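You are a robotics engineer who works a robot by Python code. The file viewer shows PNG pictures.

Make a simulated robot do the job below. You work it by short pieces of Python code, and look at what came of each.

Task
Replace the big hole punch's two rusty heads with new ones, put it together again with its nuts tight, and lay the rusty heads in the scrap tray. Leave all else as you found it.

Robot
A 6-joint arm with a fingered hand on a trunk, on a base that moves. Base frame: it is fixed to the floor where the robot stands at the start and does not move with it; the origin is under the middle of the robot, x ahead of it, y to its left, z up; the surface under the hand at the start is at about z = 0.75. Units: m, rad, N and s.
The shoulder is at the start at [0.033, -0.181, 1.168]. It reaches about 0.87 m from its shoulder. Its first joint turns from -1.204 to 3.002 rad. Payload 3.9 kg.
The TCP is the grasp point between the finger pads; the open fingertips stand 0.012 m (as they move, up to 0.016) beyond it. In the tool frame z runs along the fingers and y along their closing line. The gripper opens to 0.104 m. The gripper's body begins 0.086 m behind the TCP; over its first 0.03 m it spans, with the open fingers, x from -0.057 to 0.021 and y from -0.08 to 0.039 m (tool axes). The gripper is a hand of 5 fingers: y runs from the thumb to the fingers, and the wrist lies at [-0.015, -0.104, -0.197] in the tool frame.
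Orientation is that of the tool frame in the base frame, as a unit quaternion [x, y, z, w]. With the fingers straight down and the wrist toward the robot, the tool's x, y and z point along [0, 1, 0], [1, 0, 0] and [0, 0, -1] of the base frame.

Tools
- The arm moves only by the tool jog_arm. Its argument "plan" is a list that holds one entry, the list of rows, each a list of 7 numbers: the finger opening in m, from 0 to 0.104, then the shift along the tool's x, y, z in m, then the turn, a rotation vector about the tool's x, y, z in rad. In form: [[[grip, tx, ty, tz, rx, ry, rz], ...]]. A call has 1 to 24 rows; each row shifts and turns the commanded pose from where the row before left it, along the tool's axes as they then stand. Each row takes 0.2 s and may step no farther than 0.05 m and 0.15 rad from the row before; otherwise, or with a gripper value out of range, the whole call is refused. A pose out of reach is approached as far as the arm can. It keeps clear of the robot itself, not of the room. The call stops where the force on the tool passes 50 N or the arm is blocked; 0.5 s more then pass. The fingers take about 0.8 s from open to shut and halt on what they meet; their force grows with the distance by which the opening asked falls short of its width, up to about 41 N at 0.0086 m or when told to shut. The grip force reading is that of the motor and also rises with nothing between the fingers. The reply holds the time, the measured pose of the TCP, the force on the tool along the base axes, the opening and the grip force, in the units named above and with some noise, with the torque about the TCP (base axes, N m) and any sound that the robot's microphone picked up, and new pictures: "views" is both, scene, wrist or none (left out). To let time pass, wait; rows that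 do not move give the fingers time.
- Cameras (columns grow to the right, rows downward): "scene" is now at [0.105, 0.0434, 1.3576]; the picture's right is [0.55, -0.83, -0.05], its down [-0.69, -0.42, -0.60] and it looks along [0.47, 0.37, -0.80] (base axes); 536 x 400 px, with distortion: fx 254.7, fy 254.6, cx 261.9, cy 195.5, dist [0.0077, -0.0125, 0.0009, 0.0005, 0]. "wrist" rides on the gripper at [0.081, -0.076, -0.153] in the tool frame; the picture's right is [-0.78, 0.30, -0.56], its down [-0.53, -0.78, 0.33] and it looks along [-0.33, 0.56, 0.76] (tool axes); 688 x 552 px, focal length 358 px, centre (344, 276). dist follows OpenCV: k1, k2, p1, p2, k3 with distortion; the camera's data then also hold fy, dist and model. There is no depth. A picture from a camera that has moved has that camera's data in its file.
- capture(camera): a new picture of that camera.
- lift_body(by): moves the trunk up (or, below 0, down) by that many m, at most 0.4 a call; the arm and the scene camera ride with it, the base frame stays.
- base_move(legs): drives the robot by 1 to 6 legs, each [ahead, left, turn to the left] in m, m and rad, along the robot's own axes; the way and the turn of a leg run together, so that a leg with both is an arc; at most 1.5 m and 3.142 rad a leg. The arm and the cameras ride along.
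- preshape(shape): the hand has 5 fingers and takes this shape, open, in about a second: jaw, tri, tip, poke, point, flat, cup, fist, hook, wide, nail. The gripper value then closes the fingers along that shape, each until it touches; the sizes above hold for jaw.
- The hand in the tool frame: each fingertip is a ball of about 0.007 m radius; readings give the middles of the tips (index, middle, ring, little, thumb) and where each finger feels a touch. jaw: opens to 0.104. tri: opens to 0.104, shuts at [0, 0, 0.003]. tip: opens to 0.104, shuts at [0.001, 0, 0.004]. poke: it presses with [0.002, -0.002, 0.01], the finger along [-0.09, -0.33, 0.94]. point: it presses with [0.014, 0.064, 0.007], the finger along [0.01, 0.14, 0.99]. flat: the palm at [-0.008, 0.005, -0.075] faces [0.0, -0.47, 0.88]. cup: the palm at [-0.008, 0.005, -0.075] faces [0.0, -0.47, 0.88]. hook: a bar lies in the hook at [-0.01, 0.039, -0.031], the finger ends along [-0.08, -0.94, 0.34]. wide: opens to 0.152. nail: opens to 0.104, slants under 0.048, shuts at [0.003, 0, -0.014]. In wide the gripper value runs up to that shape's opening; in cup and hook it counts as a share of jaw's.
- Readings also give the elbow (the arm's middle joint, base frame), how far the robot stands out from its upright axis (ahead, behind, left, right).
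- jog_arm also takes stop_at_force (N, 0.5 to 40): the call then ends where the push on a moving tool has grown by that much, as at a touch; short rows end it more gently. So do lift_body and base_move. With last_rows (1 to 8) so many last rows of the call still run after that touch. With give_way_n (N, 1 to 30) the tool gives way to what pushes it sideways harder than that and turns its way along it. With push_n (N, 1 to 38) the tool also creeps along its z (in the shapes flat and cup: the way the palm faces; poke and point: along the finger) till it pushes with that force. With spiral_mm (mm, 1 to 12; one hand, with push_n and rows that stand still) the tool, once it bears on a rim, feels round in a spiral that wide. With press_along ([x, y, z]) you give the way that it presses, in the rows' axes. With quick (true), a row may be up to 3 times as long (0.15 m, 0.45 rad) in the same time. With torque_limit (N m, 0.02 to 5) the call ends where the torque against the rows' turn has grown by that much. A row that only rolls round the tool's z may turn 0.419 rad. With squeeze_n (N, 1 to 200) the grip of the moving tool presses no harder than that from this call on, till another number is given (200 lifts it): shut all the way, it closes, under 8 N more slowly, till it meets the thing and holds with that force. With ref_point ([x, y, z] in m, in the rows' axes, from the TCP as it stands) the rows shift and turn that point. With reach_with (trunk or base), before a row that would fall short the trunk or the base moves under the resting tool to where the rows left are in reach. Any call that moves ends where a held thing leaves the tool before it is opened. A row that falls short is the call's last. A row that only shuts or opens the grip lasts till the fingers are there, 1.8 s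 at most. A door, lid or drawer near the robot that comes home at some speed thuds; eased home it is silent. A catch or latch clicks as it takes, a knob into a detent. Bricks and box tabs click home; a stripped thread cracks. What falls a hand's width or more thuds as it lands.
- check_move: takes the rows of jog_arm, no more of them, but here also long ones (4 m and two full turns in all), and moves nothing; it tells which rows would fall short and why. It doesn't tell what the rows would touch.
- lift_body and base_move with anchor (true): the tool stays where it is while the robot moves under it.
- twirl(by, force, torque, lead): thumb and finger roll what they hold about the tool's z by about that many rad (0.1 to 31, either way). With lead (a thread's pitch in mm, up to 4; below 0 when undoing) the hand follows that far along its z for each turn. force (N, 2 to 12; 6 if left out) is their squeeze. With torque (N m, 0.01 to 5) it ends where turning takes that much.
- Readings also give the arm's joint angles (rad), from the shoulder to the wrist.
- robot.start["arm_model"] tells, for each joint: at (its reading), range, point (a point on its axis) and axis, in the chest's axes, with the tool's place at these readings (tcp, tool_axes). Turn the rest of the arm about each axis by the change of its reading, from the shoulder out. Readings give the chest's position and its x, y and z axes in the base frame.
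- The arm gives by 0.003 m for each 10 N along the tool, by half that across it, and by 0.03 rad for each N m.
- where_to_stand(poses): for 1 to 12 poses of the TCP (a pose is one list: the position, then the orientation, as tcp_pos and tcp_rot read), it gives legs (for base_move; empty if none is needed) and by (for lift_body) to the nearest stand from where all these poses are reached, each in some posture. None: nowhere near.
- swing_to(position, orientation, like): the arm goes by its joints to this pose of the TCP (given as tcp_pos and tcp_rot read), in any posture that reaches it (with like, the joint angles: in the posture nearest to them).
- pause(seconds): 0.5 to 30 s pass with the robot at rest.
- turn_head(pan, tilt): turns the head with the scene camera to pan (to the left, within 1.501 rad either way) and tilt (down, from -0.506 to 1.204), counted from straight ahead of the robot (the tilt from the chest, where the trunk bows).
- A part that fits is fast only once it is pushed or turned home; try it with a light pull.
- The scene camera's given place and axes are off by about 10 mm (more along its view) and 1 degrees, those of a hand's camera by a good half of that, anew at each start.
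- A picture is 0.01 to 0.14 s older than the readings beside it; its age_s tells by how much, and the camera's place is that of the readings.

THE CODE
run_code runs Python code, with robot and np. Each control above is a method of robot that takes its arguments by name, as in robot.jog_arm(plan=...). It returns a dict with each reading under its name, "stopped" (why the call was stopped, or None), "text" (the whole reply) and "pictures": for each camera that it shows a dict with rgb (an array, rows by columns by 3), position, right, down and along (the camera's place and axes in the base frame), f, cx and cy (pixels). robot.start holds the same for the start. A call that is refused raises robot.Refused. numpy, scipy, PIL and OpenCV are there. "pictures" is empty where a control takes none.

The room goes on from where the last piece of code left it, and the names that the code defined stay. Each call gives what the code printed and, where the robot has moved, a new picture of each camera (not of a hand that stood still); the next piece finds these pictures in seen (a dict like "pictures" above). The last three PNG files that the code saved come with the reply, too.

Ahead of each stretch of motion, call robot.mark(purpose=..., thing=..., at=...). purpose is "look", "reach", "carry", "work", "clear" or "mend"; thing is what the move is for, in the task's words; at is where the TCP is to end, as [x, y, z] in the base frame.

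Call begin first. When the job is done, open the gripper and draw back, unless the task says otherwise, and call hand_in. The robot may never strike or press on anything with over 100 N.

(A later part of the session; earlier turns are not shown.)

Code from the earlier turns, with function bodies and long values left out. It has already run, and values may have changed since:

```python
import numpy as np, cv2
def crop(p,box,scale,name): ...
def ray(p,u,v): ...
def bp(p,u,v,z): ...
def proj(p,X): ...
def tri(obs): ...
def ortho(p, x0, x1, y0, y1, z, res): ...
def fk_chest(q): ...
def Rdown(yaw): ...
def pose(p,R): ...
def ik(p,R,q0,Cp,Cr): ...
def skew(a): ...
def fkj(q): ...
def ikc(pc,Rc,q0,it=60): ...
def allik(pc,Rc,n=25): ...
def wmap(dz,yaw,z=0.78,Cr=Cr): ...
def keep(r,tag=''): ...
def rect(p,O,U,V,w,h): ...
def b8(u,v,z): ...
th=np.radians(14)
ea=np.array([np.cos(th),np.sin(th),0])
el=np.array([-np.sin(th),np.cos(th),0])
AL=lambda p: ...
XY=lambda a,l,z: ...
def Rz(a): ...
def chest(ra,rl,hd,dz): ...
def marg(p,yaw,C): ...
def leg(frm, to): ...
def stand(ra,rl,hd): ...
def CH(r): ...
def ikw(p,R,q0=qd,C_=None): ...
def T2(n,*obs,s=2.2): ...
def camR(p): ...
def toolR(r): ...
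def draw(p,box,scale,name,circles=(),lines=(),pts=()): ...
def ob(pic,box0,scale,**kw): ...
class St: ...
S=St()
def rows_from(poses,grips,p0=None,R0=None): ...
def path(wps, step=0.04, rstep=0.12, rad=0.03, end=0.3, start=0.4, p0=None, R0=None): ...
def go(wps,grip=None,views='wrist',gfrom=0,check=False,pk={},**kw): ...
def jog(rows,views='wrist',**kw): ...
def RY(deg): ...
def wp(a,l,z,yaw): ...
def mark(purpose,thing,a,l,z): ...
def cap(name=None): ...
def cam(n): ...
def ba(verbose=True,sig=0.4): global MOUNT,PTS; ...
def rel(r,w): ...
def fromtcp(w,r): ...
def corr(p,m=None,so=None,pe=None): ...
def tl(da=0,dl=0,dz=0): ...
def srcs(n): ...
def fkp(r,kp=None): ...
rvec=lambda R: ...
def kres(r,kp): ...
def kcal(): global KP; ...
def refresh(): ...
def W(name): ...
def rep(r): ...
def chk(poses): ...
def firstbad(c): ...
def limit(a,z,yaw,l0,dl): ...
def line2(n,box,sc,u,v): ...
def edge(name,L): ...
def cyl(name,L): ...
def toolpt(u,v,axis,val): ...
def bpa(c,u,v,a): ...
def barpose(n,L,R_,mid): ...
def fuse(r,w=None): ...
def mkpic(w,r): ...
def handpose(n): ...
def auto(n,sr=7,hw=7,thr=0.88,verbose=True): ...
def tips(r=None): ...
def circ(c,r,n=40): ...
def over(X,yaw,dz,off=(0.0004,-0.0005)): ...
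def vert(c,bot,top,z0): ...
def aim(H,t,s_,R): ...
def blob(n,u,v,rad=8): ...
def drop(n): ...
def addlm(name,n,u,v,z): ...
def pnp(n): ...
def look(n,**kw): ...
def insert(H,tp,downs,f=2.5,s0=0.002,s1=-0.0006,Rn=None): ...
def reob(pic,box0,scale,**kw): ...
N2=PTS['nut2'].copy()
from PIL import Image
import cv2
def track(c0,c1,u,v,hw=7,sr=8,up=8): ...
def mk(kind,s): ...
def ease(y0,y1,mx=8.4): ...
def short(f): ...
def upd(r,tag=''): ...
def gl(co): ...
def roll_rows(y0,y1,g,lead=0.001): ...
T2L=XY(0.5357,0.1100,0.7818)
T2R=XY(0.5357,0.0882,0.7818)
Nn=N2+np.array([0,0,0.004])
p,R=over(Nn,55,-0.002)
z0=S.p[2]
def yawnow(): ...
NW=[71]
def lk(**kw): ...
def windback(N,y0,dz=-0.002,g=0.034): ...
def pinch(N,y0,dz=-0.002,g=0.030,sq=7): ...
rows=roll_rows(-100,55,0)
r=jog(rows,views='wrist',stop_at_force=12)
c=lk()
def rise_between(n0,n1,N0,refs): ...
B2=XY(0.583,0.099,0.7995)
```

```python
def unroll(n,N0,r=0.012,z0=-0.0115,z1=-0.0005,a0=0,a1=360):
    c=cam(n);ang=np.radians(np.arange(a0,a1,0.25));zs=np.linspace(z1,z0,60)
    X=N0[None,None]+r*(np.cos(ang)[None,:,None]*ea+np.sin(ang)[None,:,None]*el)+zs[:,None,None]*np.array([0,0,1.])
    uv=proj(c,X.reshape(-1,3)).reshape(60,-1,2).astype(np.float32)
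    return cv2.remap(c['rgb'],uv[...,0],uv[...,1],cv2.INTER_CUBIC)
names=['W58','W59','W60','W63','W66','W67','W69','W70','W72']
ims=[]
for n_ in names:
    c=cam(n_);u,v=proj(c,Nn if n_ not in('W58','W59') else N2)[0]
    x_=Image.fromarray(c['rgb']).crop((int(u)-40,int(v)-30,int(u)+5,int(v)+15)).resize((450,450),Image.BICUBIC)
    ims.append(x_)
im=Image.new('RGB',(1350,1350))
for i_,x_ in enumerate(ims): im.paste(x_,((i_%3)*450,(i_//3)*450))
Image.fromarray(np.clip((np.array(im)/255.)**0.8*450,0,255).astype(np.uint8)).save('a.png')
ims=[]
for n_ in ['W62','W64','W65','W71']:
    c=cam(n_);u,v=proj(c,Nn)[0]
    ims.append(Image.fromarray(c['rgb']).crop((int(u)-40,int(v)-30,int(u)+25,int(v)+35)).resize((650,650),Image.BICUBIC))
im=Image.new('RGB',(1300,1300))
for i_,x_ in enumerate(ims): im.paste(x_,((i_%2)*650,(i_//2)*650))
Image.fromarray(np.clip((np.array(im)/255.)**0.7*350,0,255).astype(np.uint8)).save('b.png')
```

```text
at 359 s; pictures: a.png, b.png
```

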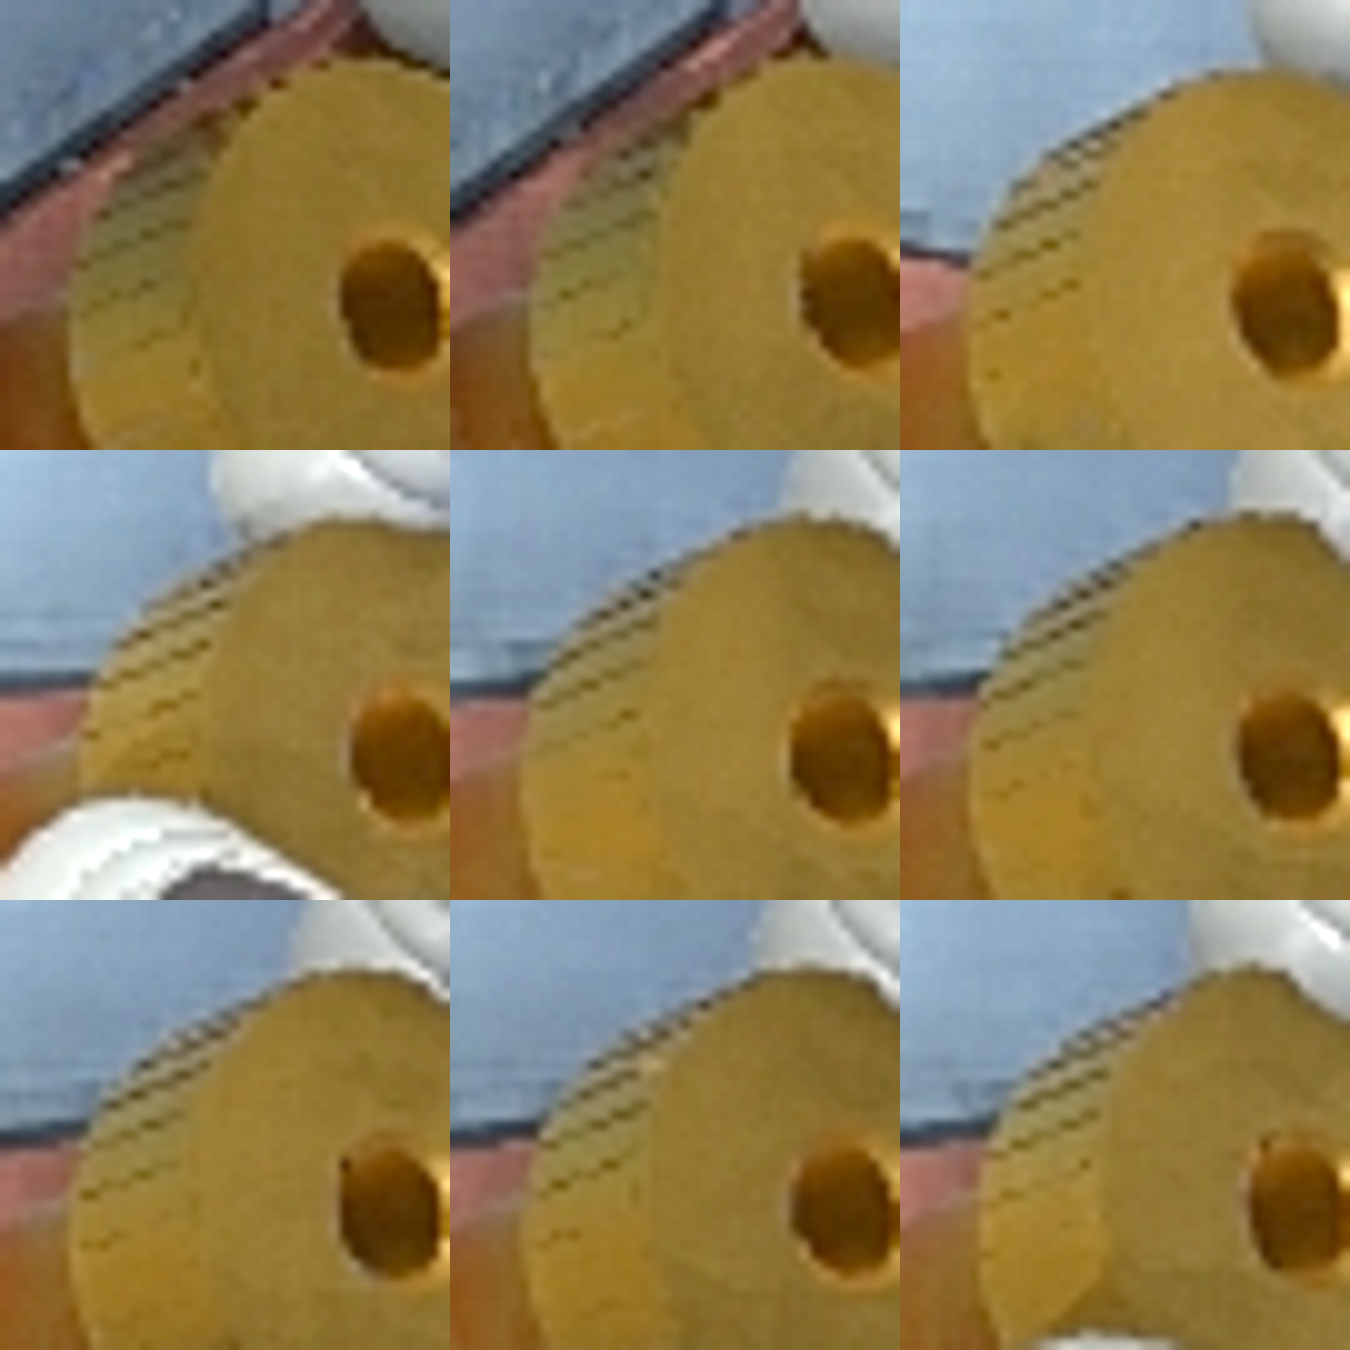

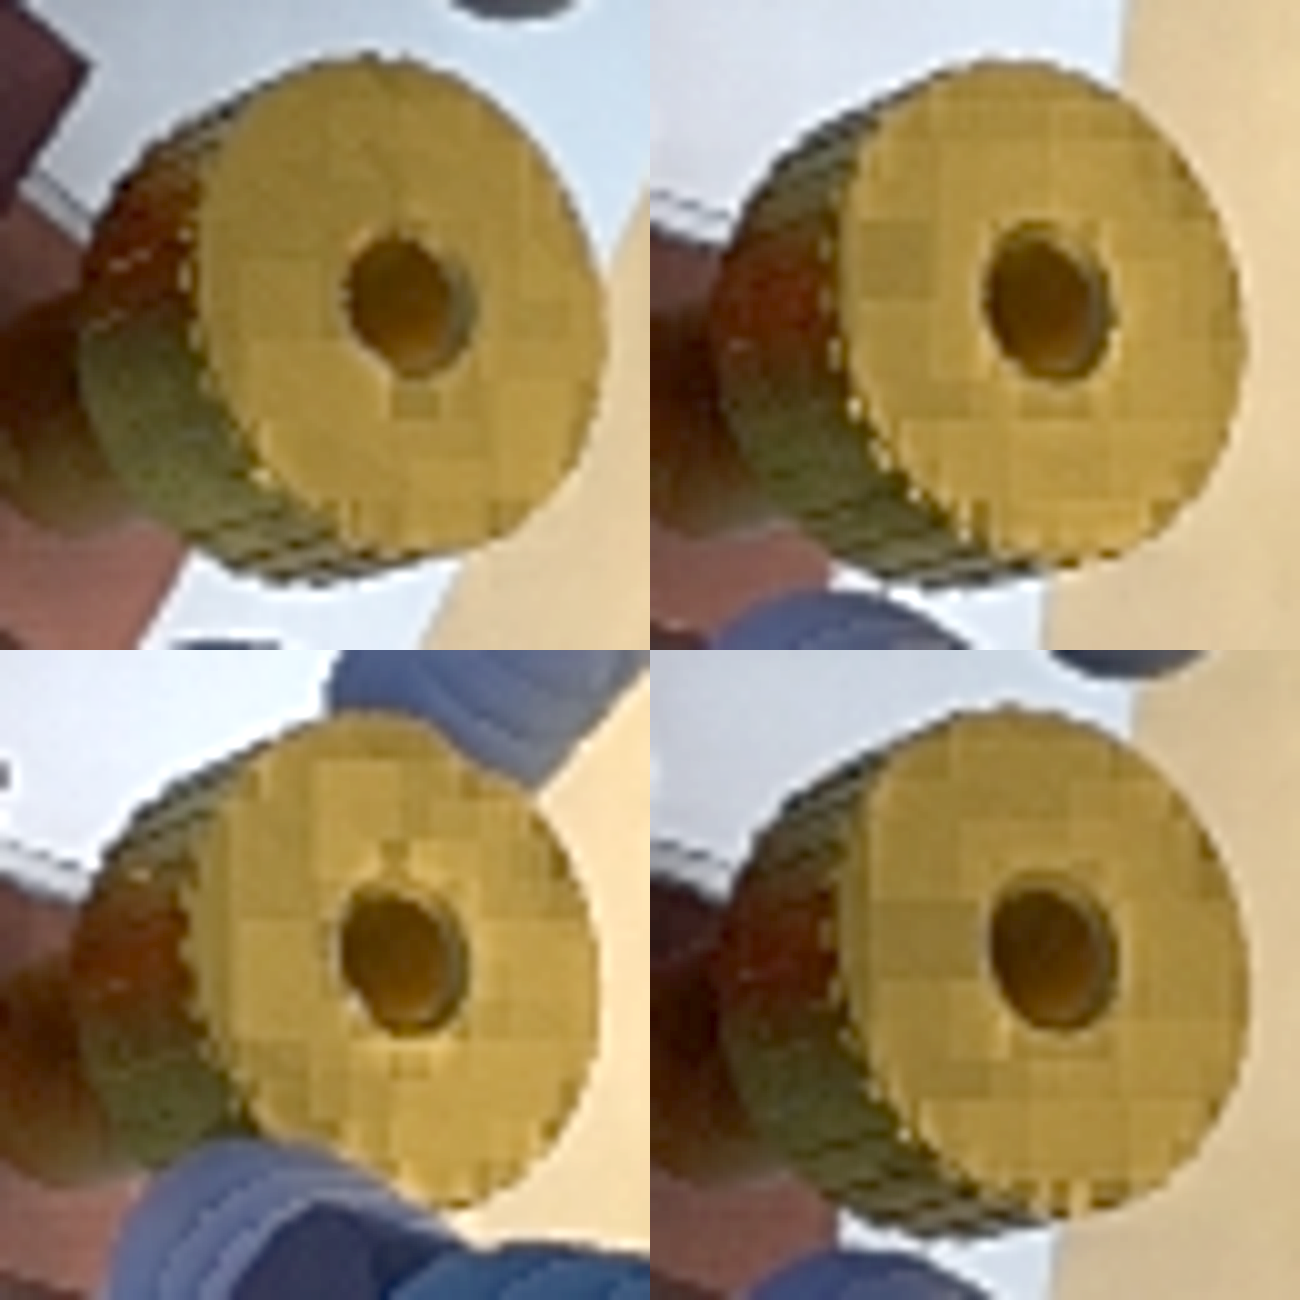

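```python
mark('work','brass thumb nut of rusty head 2',0.5475,0.099,0.820)
ys=ease(55,0)
poses=[over(Nn,y,-0.002) for y in ys];poses[0]=((S.p+poses[0][0])/2,poses[0][1])
r=jog([[0.032,0,0,0,0,0,0]]+rows_from(poses,[0.032]*len(poses)),views='wrist')
c=lk()
r=pinch(Nn,0,sq=18);print(r['fingertips'])
c=lk();draw(c,(250,250,430,430),6,'a.png',pts=[N2,Nn])
r=jog([[0,0,0,-0.0001,0,0,-0.06]]*8+[[0,0,0,0,0,0,0]]*3,views='wrist',torque_limit=0.25);print(r['fingertips'])
c=lk();draw(c,(250,250,430,430),6,'b.png',pts=[N2,Nn])
```

```text
t 362.9 stop None | al [0.55   0.098  0.8186] d [ 0.3 -0.4  0.6] yaw -0.2 tilt [-0.004 -0.005] F [ 0.3 -0.2  0.7] T [-0.01  0.01 -0.03] w 0.0339 gf 0.0 q [0.056, 0.813, 0.0, 1.67, 0.609, -1.042, 0.335]
  look W73 8 pts; perr [ 0.2 -0.6 -0.7] [-0.3  1.5  2.4] hand [0.5503 0.0972 0.8179] tilt [-0.0055 -0.0056] yaw -0.05
t 364.2 stop None | al [0.5476 0.0997 0.8189] d [-0.8 -1.3 -1.3] yaw -0.2 tilt [ 0.005 -0.005] F [-1.5  0.6  0. ] T [0. 0. 0.] w 0.0258 gf 7.8 q [0.037, 0.819, 0.0, 1.686, 0.602, -1.028, 0.353]
   > mean force: [-0.95, 0.28, -0.08]
   > touch: [[-0.0002, 0.0128, 0.0024], -, -, -, [-0.0005, -0.012, 0.0025]]
[[0.0013, 0.0182, 0.0025], [-0.0087, -0.0044, -0.0558], [-0.0252, -0.0078, -0.0631], [-0.0364, -0.0075, -0.0671], [0.0019, -0.0174, 0.0014]]
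  look W74 8 pts; perr [ 0.1 -0.2 -0.3] [-0.1  0.6  1.9] hand [0.5476 0.0987 0.8181] tilt [ 0.0032 -0.0054] yaw -0.08
t 366.9 stop None | al [0.5474 0.0992 0.8182] d [-0.1 -1.2 -0.2] yaw 27.2 tilt [-0.    -0.003] F [-2.3 -2.3  0.1] T [-0.01  0.   -0.12] w 0.0218 gf 18.1 q [0.103, 0.918, 0.0, 1.569, 1.096, -1.011, -0.311]
   > mean force: [-1.38, -2.05, -0.01]
   > touch: [[0.001, 0.0119, 0.0028], -, -, -, [0.0032, -0.0113, 0.0023]]
[[0.0003, 0.0159, 0.0034], [-0.009, -0.0027, -0.0601], [-0.0248, -0.004, -0.065], [-0.0369, -0.0066, -0.0715], [0.0034, -0.0156, 0.0028]]
  look W75 11 pts; perr [0.2 0.5 0.2] [ 0.5  0.4 -0.3] hand [0.5477 0.0988 0.8186] tilt [ 0.0004 -0.003 ] yaw 27.11
at 367 s; pictures: scene, wrist, a.png, b.png
```

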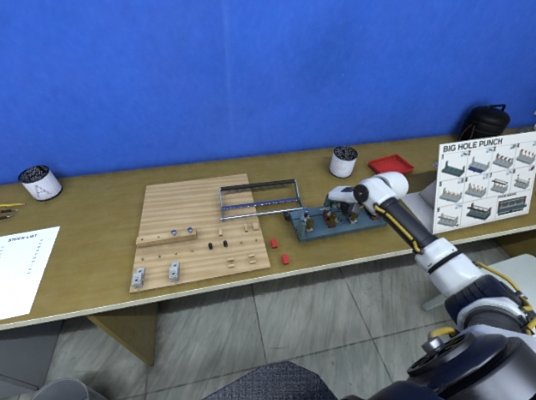

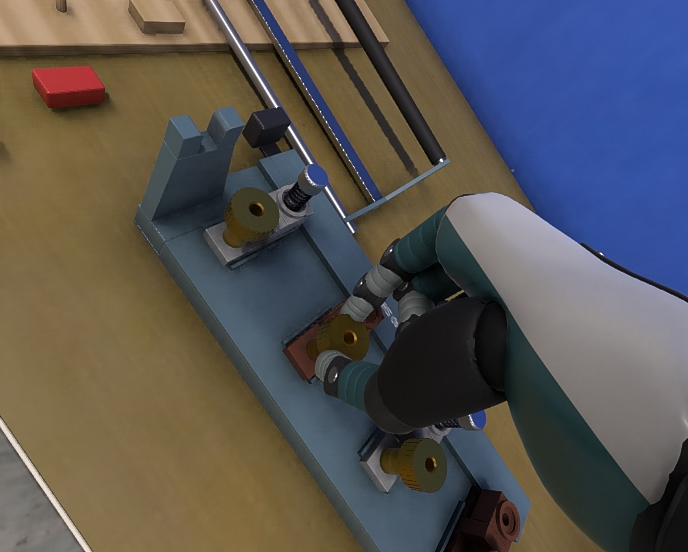

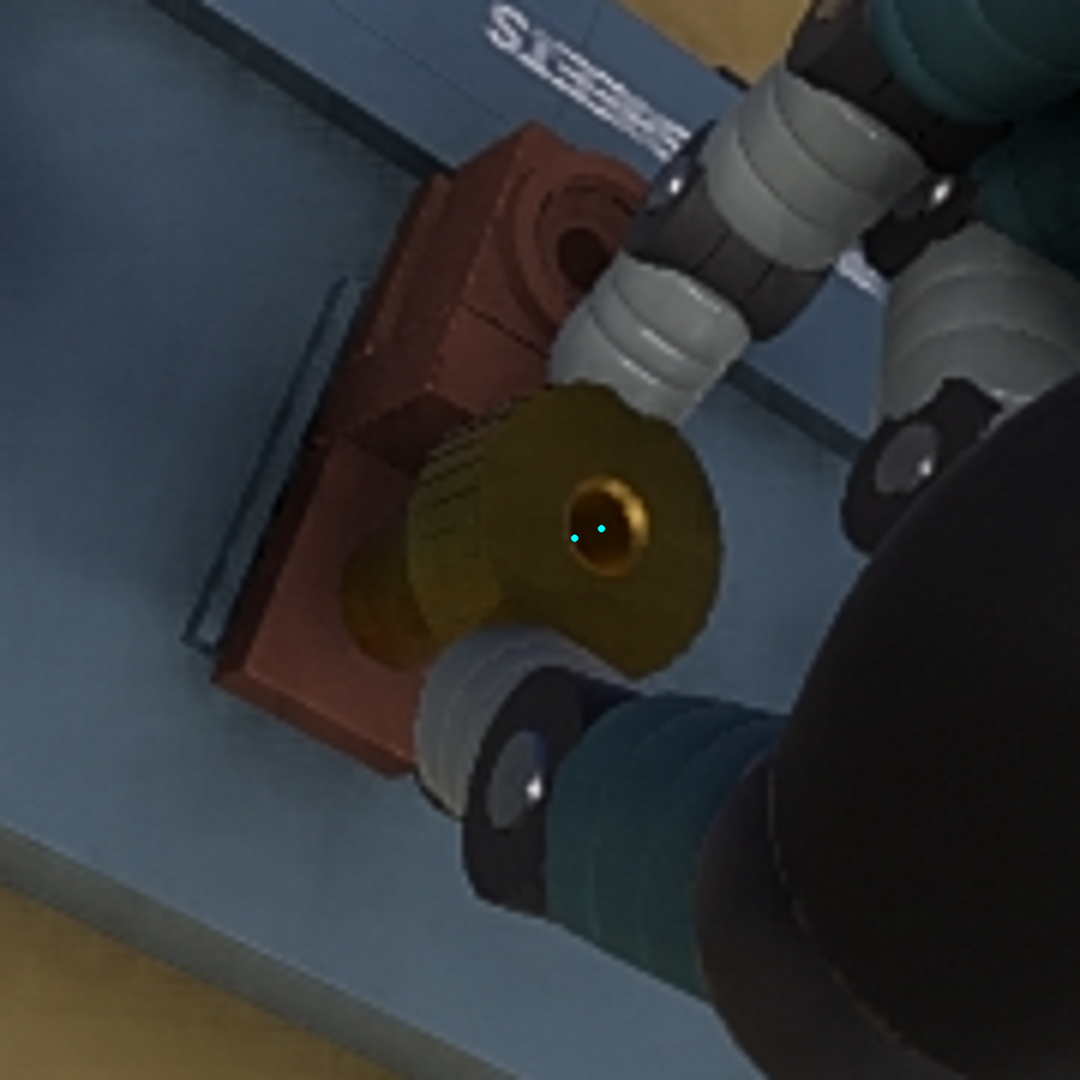

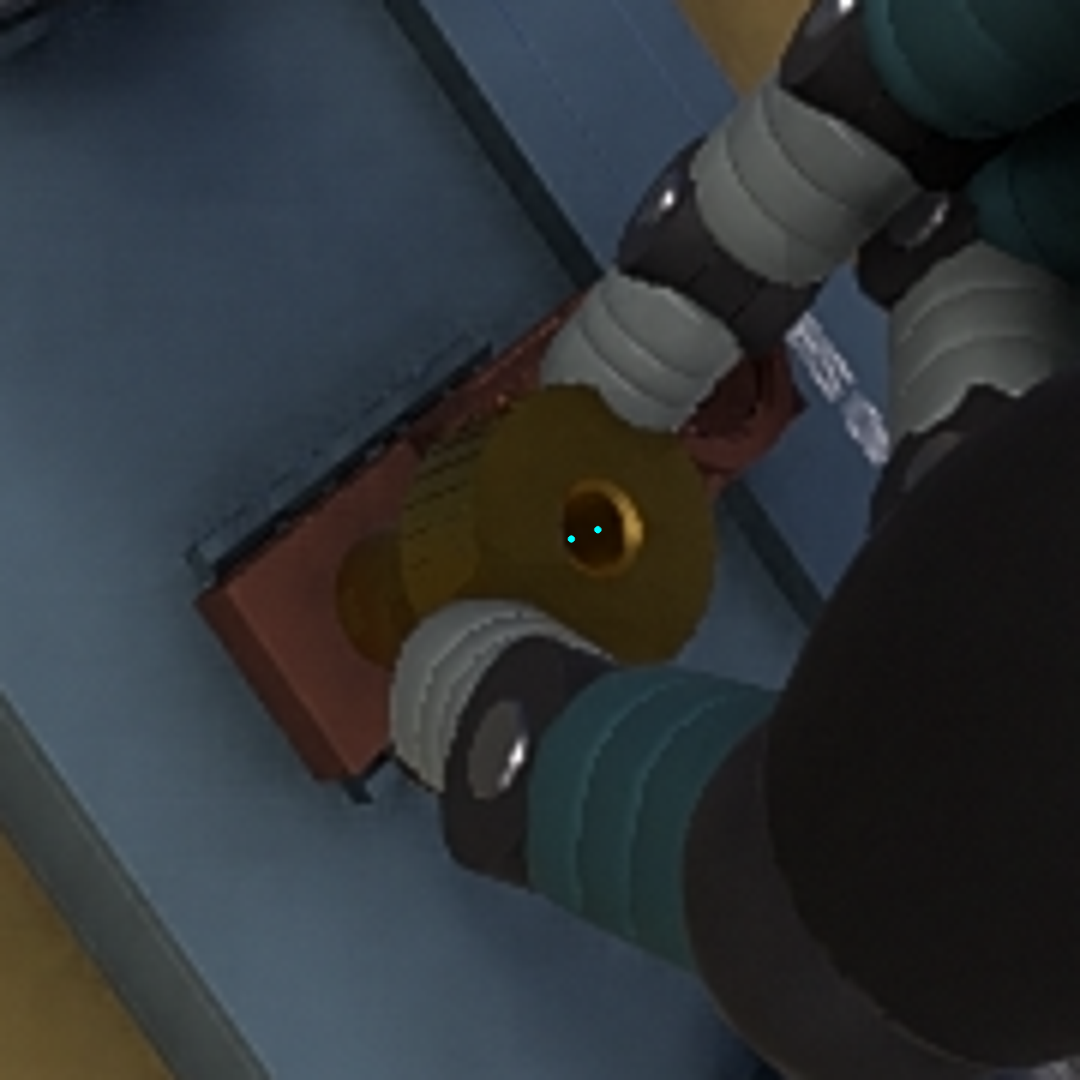

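```python
def knurl(names,N0,file='a.png'):
    out=[]
    for n_ in names:
        c=cam(n_);p_,R_=handpose(n_)
        # centre on the hole seen in the picture
        v_=c['position']-N0;a0=np.degrees(np.arctan2(v_@el,v_@ea))
        yw=np.degrees(np.arctan2(R_[1,1],R_[0,1])-th)
        U=unroll(n_,N0,a0=yw+60,a1=yw+200)
        print(n_,round(yw,1),round(a0,1))
        out.append(cv2.resize(U,None,fx=2.5,fy=2.5,interpolation=cv2.INTER_CUBIC))
    im=np.vstack(out).astype(float)
    Image.fromarray(np.clip((im/255.)**0.8*520,0,255).astype(np.uint8)).save(file)
knurl(['W73','W74','W75','W58','W59'],Nn)
rise_between('W74','W75',Nn,[T2L,XY(0.562,0.110,0.782)])
rise_between('W59','W75',Nn,[T2L,XY(0.562,0.110,0.782)])
ims=[]
for n_ in ['W74','W75']:
    c=cam(n_)
    ims.append(Image.fromarray(c['rgb']).crop((310,305,375,370)).resize((780,780),Image.BICUBIC))
im=Image.new('RGB',(1560,780))
for i_,x_ in enumerate(ims): im.paste(x_,(i_*780,0))
Image.fromarray(np.clip((np.array(im)/255.)**0.8*520,0,255).astype(np.uint8)).save('b.png')
```

```text
W73 -0.1 132.8
W74 -0.1 133.8
W75 27.1 160.9
W58 29.9 163.9
W59 30.0 163.9
numpy/_core/fromnumeric.py:3860: RuntimeWarning: Mean of empty slice.
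  return _methods._mean(a, axis=axis, dtype=dtype,
numpy/_core/_methods.py:144: RuntimeWarning: invalid value encountered in scalar divide
  ret = ret.dtype.type(ret / rcount)
W74 W75 nut [-0.75  -0.375] 0.92 refs [([-1.5, 1.0], 0.68), ([1.75, -0.375], 0.67)] rise nan perp nan
W59 W75 nut [ 3.    -2.375] 0.9 refs [([0.375, -0.5], 0.91), ([-3.0, 2.25], 0.81)] rise 2.59 perp -0.90
at 367 s; pictures: a.png, b.png
```

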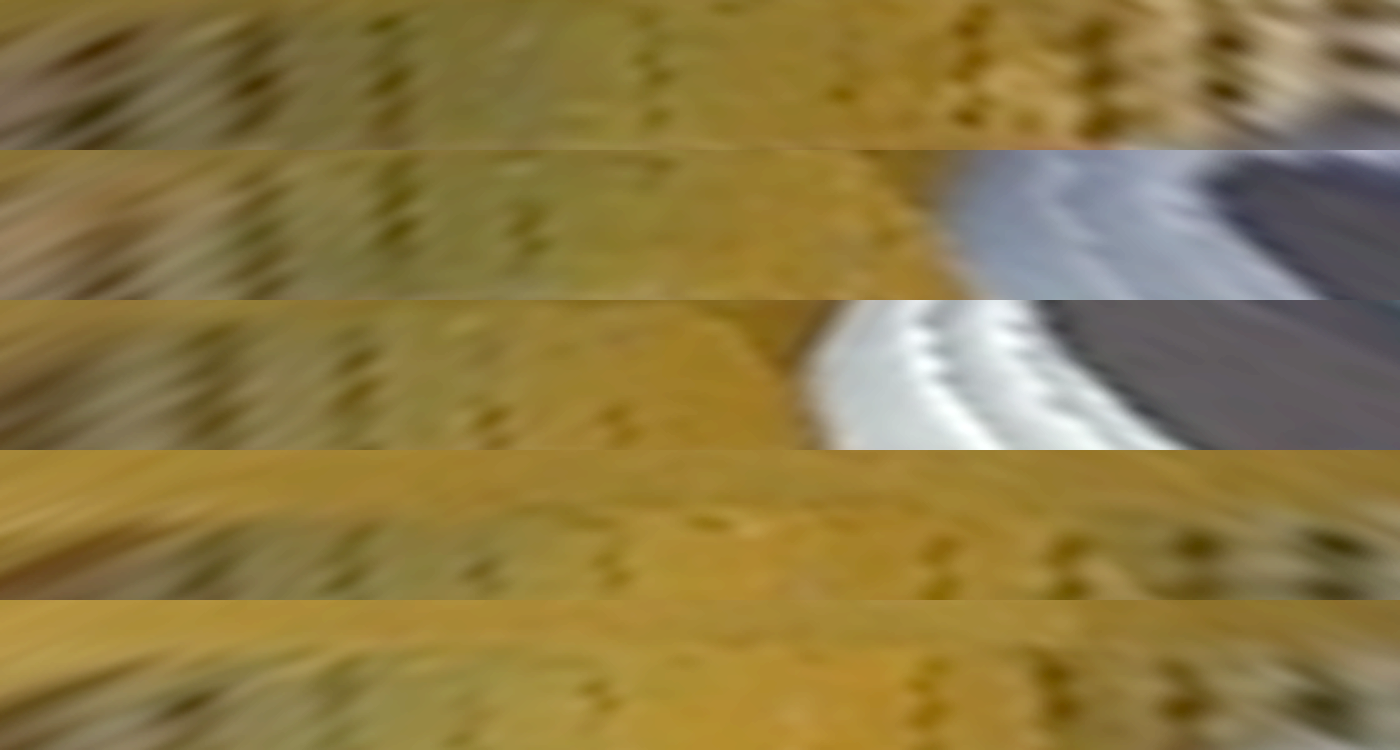

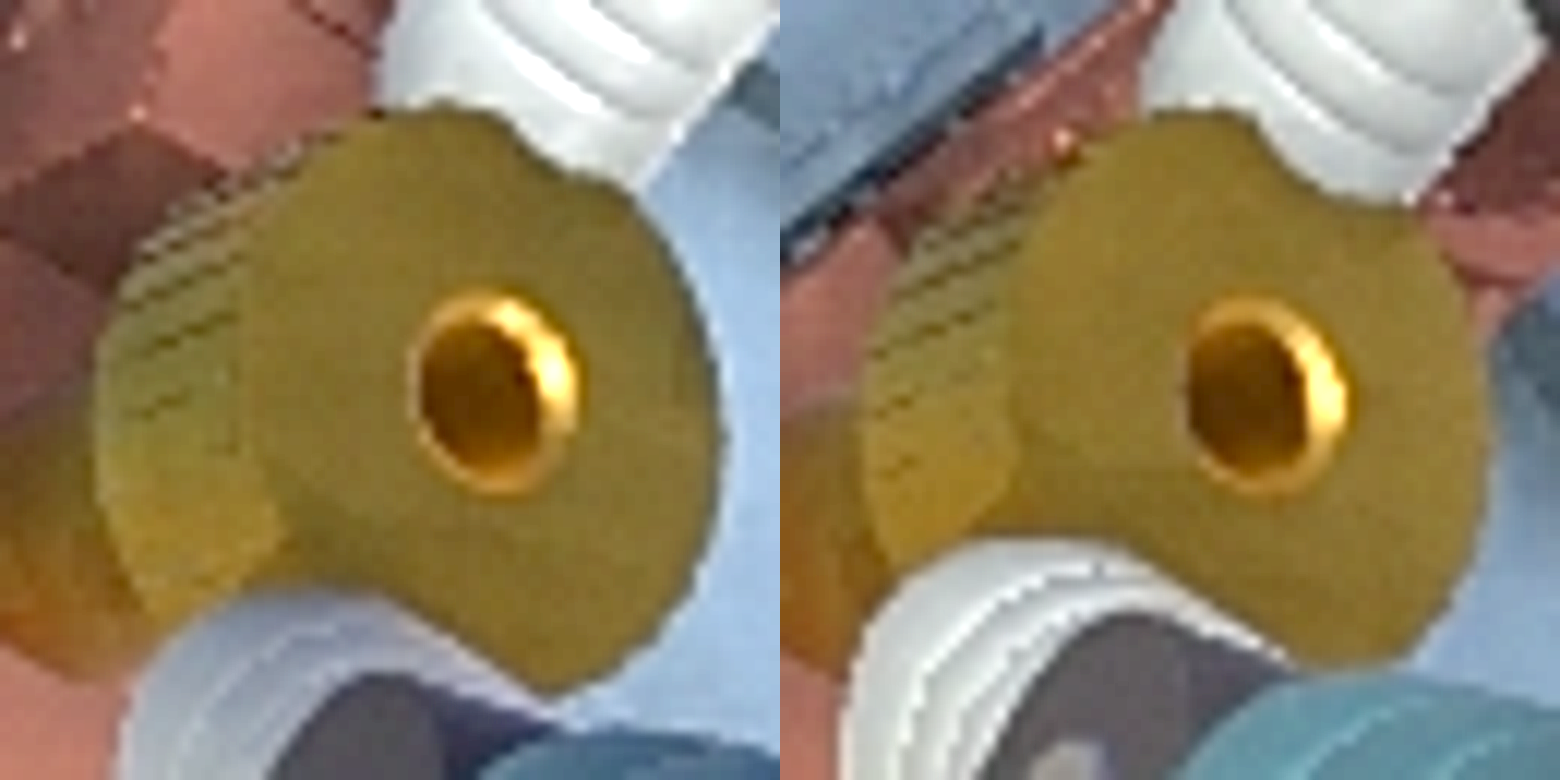

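```python
z0=S.p[2]
r=jog([[0,0,0,-0.0006,0,0,-0.06]]*8+[[0,0,0,0,0,0,0]]*2,views='wrist',stop_at_force=10);print(r['fingertips'],S.p[2]-z0)
c=lk();draw(c,(250,250,430,430),6,'b.png',pts=[N2,Nn])
knurl(['W75','W76'],Nn)
```

```text
t 369.1 stop None | al [0.5453 0.1003 0.8221] d [ 0.6  0.2 -0.2] yaw 55.1 tilt [-0.001  0.001] F [-4.7  3.6 -3.2] T [ 0.03 -0.01  0.01] w 0.0199 gf 18.2 q [0.33, 0.878, 0.0, 1.321, 1.361, -1.316, -0.976]
   > mean force: [-6.72, 1.59, -3.36]
   > touch: [[0.0001, 0.0096, 0.0033], -, -, -, [-0.0037, -0.0106, 0.0017]]
[[0.0025, 0.0144, 0.0026], [-0.009, -0.0027, -0.0601], [-0.0248, -0.004, -0.065], [-0.0369, -0.0066, -0.0715], [-0.0008, -0.0148, 0.0017]] 0.0035312171277427362
  look W76 6 pts; perr [-0.2 -0.1 -0.1] [0.3 0.3 2.9] hand [0.5451 0.1006 0.8221] tilt [-0.0006  0.0009] yaw 55.24
W75 27.1 160.9
W76 55.2 -171.8
at 369 s; pictures: scene, wrist, b.png, a.png
```

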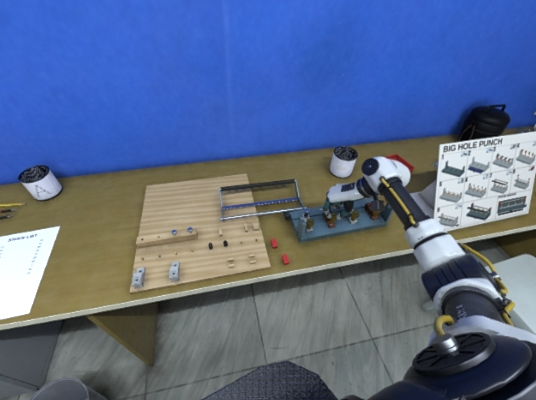

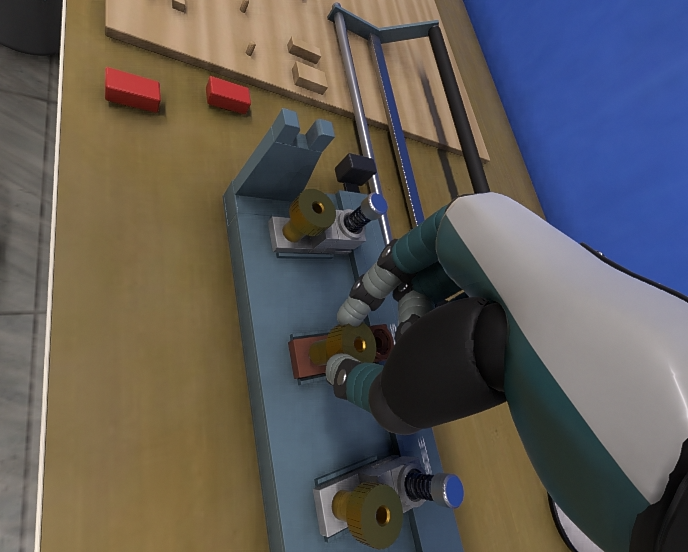

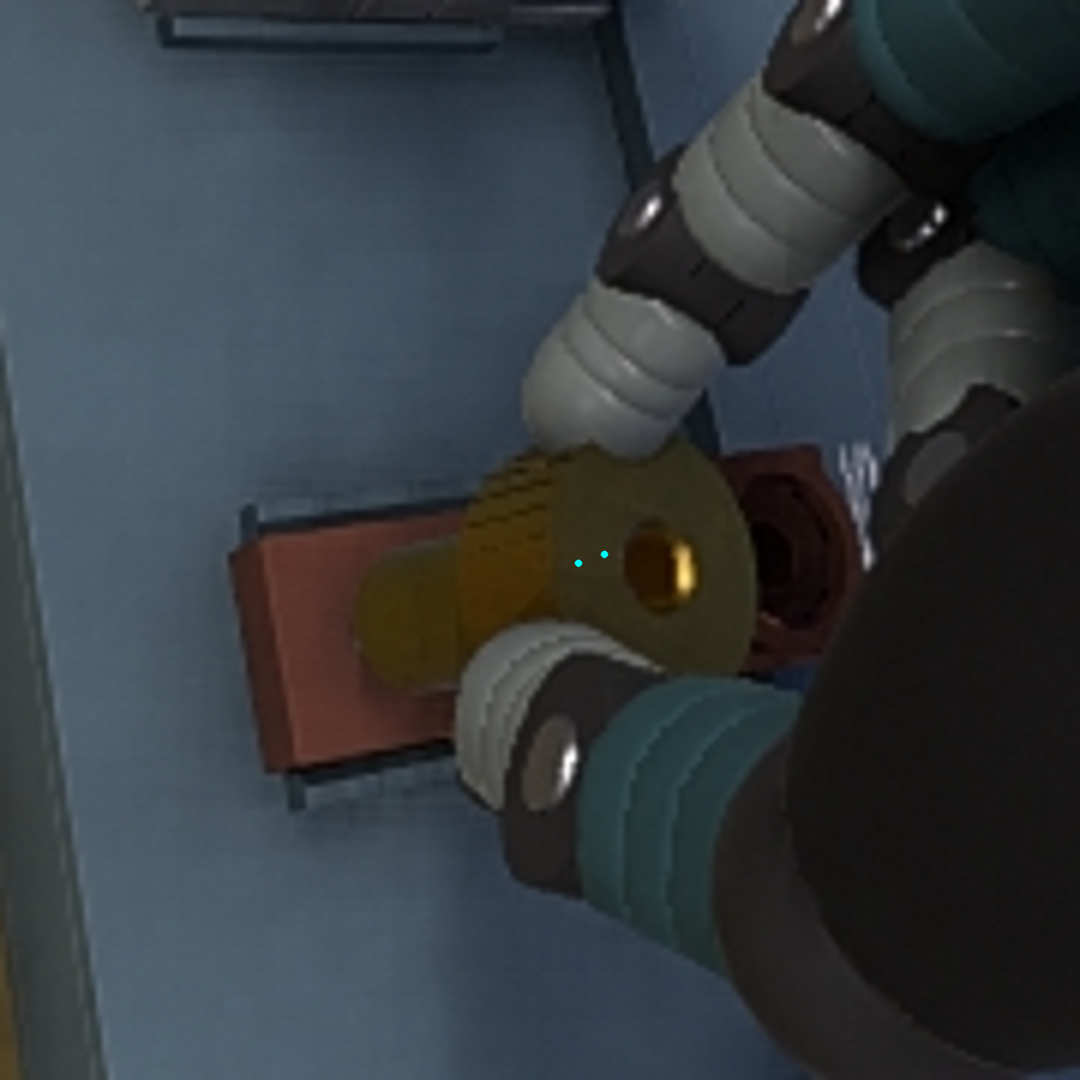

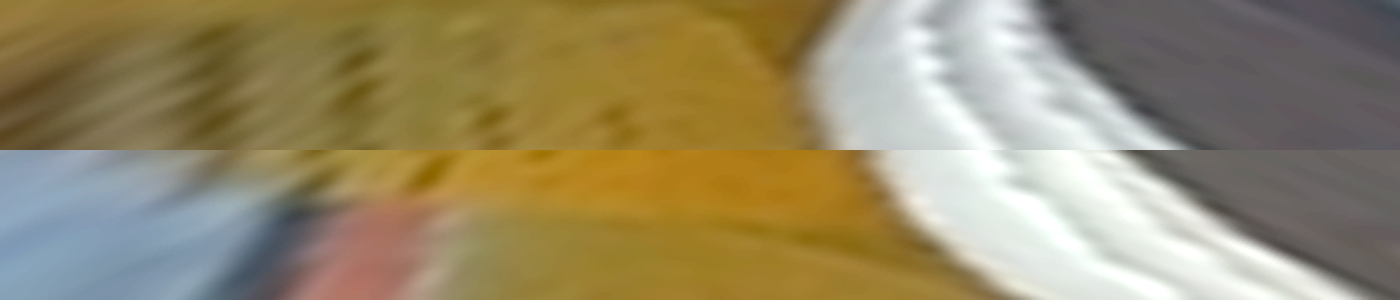

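```python
mark('mend','brass thumb nut of rusty head 2',0.5475,0.099,0.818)
r=jog([[0,0,0,0.0008,0,0,0],[0,0,0,0,0,0,0]],views='wrist',squeeze_n=4);print(r['fingertips'])
r=jog([[0.034,0,0,0,0,0,0]],views='wrist')
c=lk();draw(c,(250,250,430,430),6,'b.png',pts=[N2,Nn])
```

```text
t 370.0 stop None | al [0.546  0.0997 0.8225] d [ 0.9 -0.4 -0.5] yaw 55.2 tilt [-0.001  0.001] F [-3.4  2.3 -0.8] T [0.   0.01 0.04] w 0.0219 gf 5.2 q [0.333, 0.878, 0.0, 1.318, 1.361, -1.318, -0.979]
   > touch: [[-0.0011, 0.0112, 0.0037], -, -, -, [-0.0013, -0.0097, 0.0033]]
[[0.0023, 0.0156, 0.0025], [-0.009, -0.0027, -0.0601], [-0.0248, -0.004, -0.065], [-0.0369, -0.0066, -0.0715], [0.0009, -0.0164, 0.0018]]
t 372.8 stop None | al [0.5459 0.1001 0.8224] d [0.7 0.3 0.3] yaw 54.8 tilt [0.008 0.002] F [ 0.1  0.7 -1.1] T [ 0.03  0.02 -0.02] w 0.0353 gf 0.0 q [0.318, 0.887, 0.0, 1.335, 1.37, -1.3, -0.969]
   > mean force: [-0.45, 0.27, -0.3]
  look W77 5 pts; perr [-0.4  0.4 -0.1] [0.1 0.7 2. ] hand [0.5458 0.1009 0.8224] tilt [0.0062 0.0027] yaw 54.96
at 373 s; pictures: scene, wrist, b.png
```

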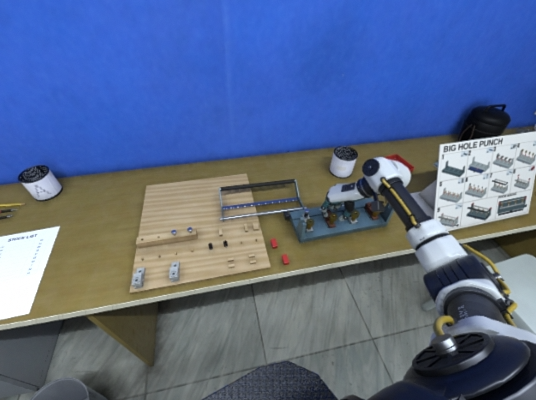

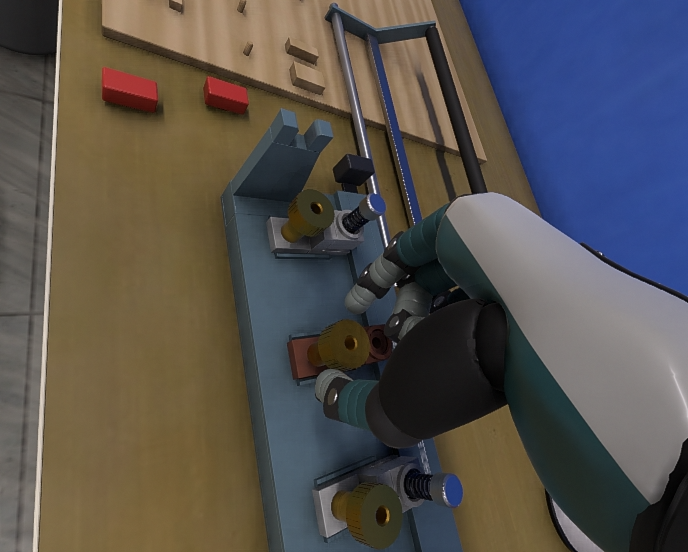

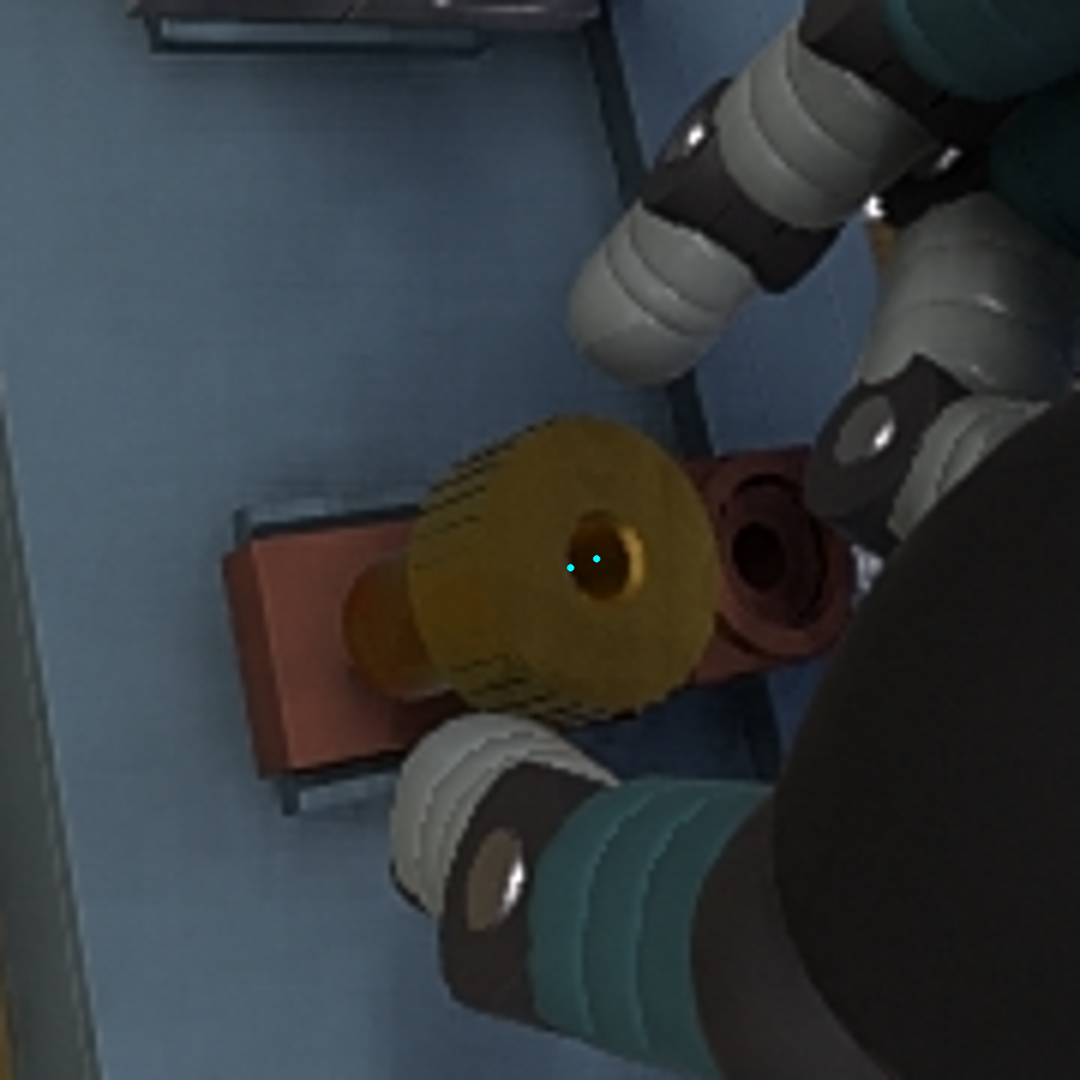

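```python
for a_,b_ in [('W72','W77'),('W66','W77'),('W68','W77'),('W60','W77')]:
    rise_between(a_,b_,Nn,[T2L,T2R,B2])
knurl(['W66','W68','W69','W72','W77'],Nn)
ims=[]
for n_ in ['W68','W77']:
    c=cam(n_);u,v=proj(c,Nn)[0]
    ims.append(Image.fromarray(c['rgb']).crop((int(u)-68,int(v)-30,int(u)+25,int(v)+42)).resize((930,720),Image.BICUBIC))
im=Image.new('RGB',(930,1440))
for i_,x_ in enumerate(ims): im.paste(x_,(0,i_*720))
Image.fromarray(np.clip((np.array(im)/255.)**0.8*420,0,255).astype(np.uint8)).save('b.png')
```

```text
W72 W77 nut [ 0.875 -0.75 ] 0.97 refs [([0.25, -0.125], 0.95), ([0.5, -0.25], 0.97), ([0.375, -0.5], 0.92)] rise 0.53 perp -0.27
W66 W77 nut [ 1.   -0.25] 0.98 refs [([0.25, -0.25], 0.96), ([0.5, -0.375], 0.95), ([0.25, -0.125], 0.96)] rise 0.54 perp 0.22
W68 W77 nut [1.125 0.   ] 0.98 refs [([0.25, 0.125], 0.96), ([0.375, -0.125], 0.96), ([0.5, 0.125], 0.96)] rise 0.62 perp 0.20
W60 W77 nut [ 2.25 -1.  ] 0.97 refs [([0.125, -0.75], 0.89), ([1.0, -0.5], 0.89), ([1.0, -0.25], 0.77)] rise 1.46 perp 0.19
W66 55.5 -170.5
W68 55.8 -170.1
W69 54.5 -172.0
W72 55.2 -171.7
W77 55.0 -172.1
at 373 s; pictures: a.png, b.png
```

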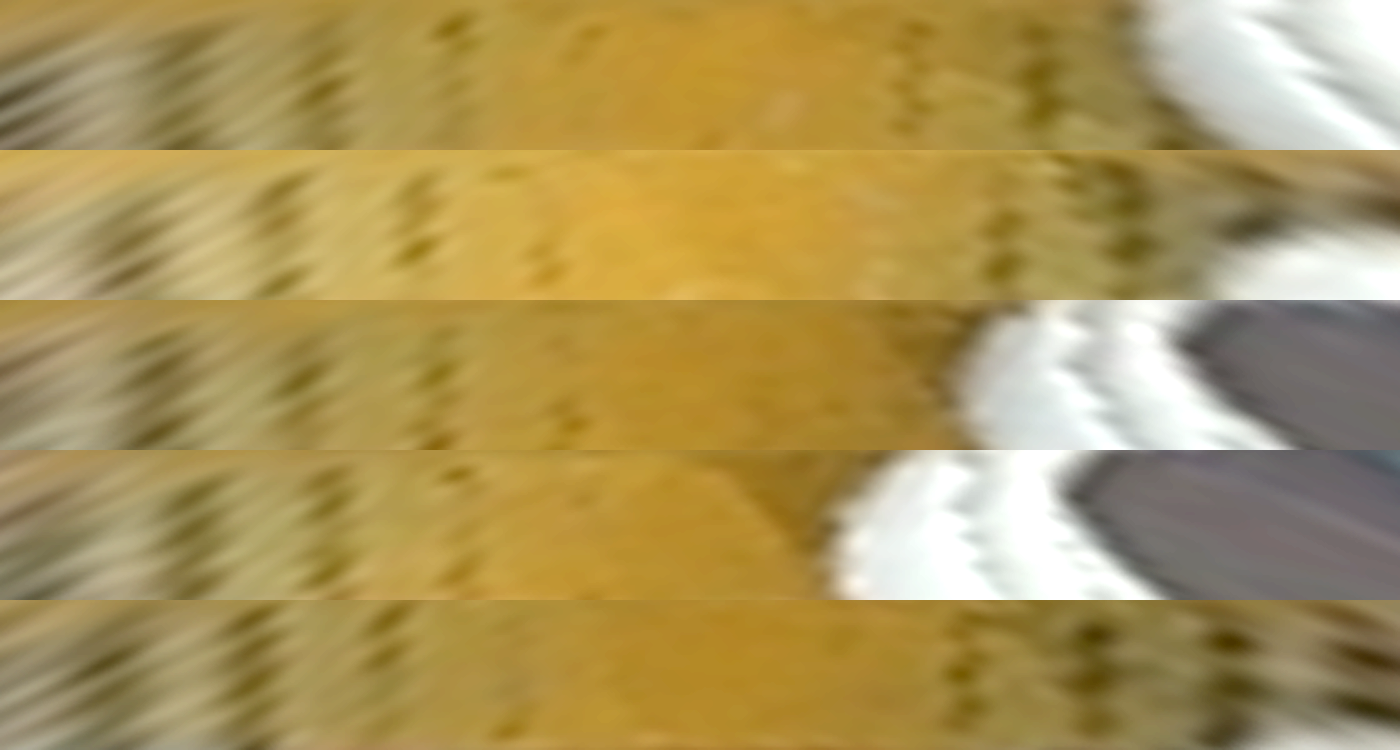

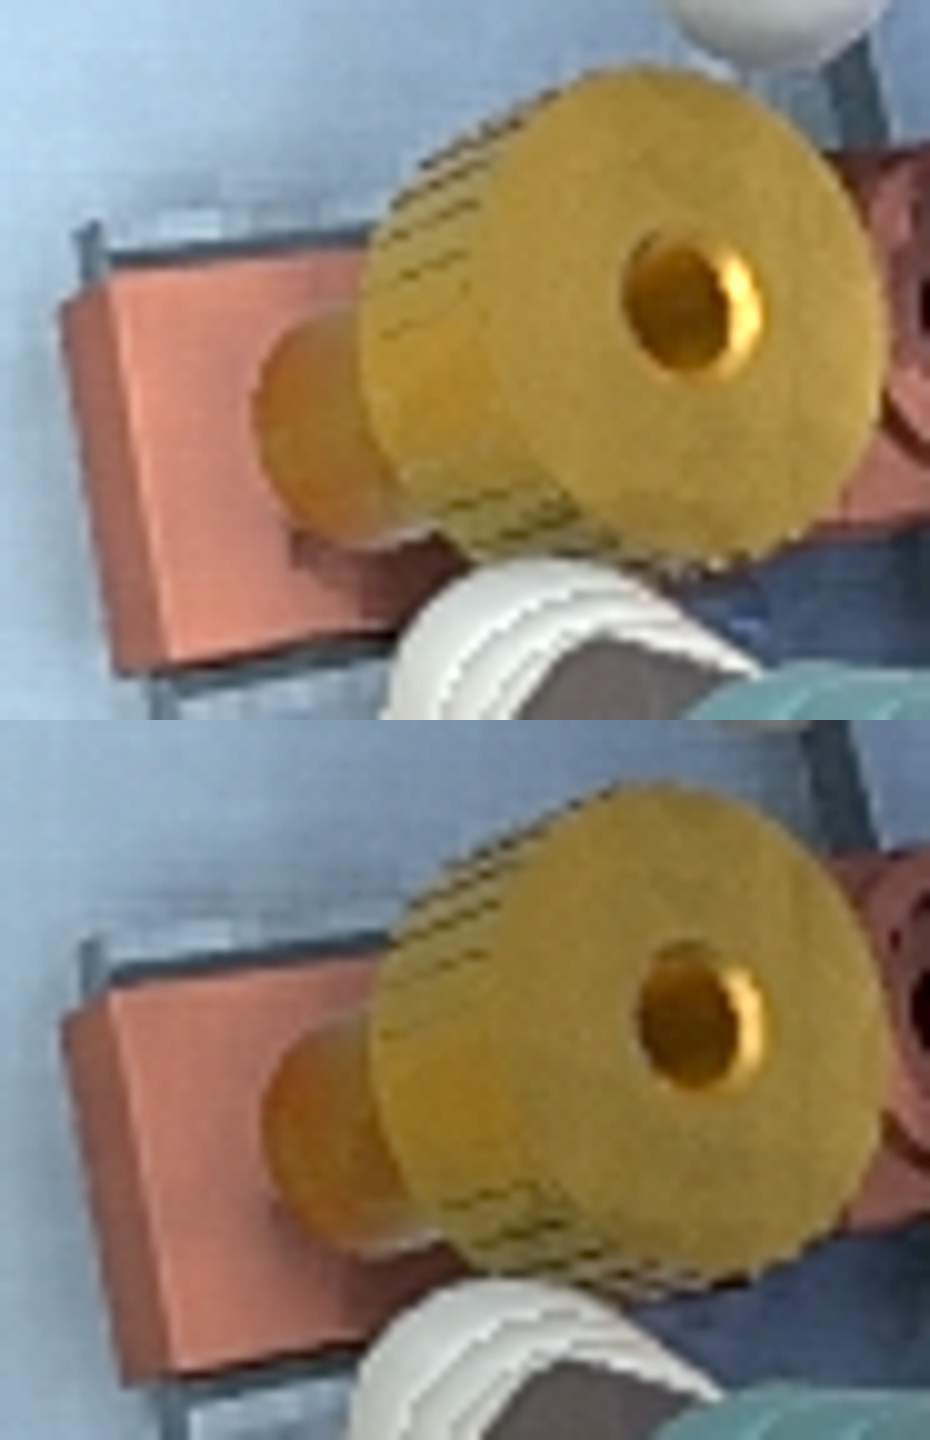

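```python
Nn=N2+np.array([0,0,0.0046])
mark('carry','brass thumb nut of rusty head 2',0.5475,0.099,0.84)
r=pinch(Nn,55,dz=-0.003,g=0.032,sq=9);print(r['fingertips'])
c=lk();draw(c,(250,250,430,430),6,'a.png',pts=[N2,Nn])
z0=S.p[2]
r=jog([[0,0,0,-0.002,0,0,0]]*3+[[0,0,0,-0.004,0,0,0]]*3,views='wrist',stop_at_force=4)
print(r['fingertips'],S.p[2]-z0)
c=lk();draw(c,(250,250,430,430),6,'b.png',pts=[N2,Nn])
```

```text
t 374.5 stop None | al [0.5495 0.0973 0.8173] d [ 0.4 -0.2  0.7] yaw 54.9 tilt [-0.006 -0.   ] F [ 0.3 -0.1  0.4] T [0.01 0.04 0.02] w 0.022 gf 8.8 q [0.36, 0.86, 0.0, 1.281, 1.34, -1.33, -0.995]
   > mean force: [0.01, -0.07, -0.14]
   > touch: [[0.0018, 0.0127, 0.0034], -, -, -, [0.0018, -0.0123, 0.0026]]
[[0.0013, 0.017, 0.0043], [-0.0094, -0.0045, -0.0509], [-0.0246, -0.0073, -0.0598], [-0.0363, -0.0069, -0.0658], [0.0012, -0.0181, 0.0034]]
  look W78 6 pts; perr [-0.2 -0.3  0.1] [-0.2 -0.1  0.8] hand [0.5492 0.0971 0.8178] tilt [-0.0054 -0.0011] yaw 54.88
t 376.1 stop None | al [0.5497 0.0964 0.836 ] d [0.7 1.1 0.4] yaw 54.8 tilt [-0.005 -0.002] F [-0.6  0.  -1.3] T [-0.03  0.02 -0.02] w 0.0198 gf 8.9 q [0.354, 0.894, 0.0, 1.326, 1.363, -1.342, -0.955]
   > touch: [[0.0015, 0.0125, 0.0035], -, -, -, [0.0004, -0.0108, 0.0024]]
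[[-0.0004, 0.0169, 0.0038], [-0.0083, -0.0029, -0.058], [-0.0247, -0.0049, -0.0665], [-0.0368, -0.0063, -0.0714], [0.0012, -0.0181, 0.0034]] 0.018332587945408152
  look W79 5 pts; perr [-0.4 -0.1  0.1] [ 0.8 -0.6  0.9] hand [0.5494 0.0968 0.8362] tilt [-0.0046 -0.0011] yaw 54.90
at 376 s; pictures: scene, wrist, a.png, b.png
```

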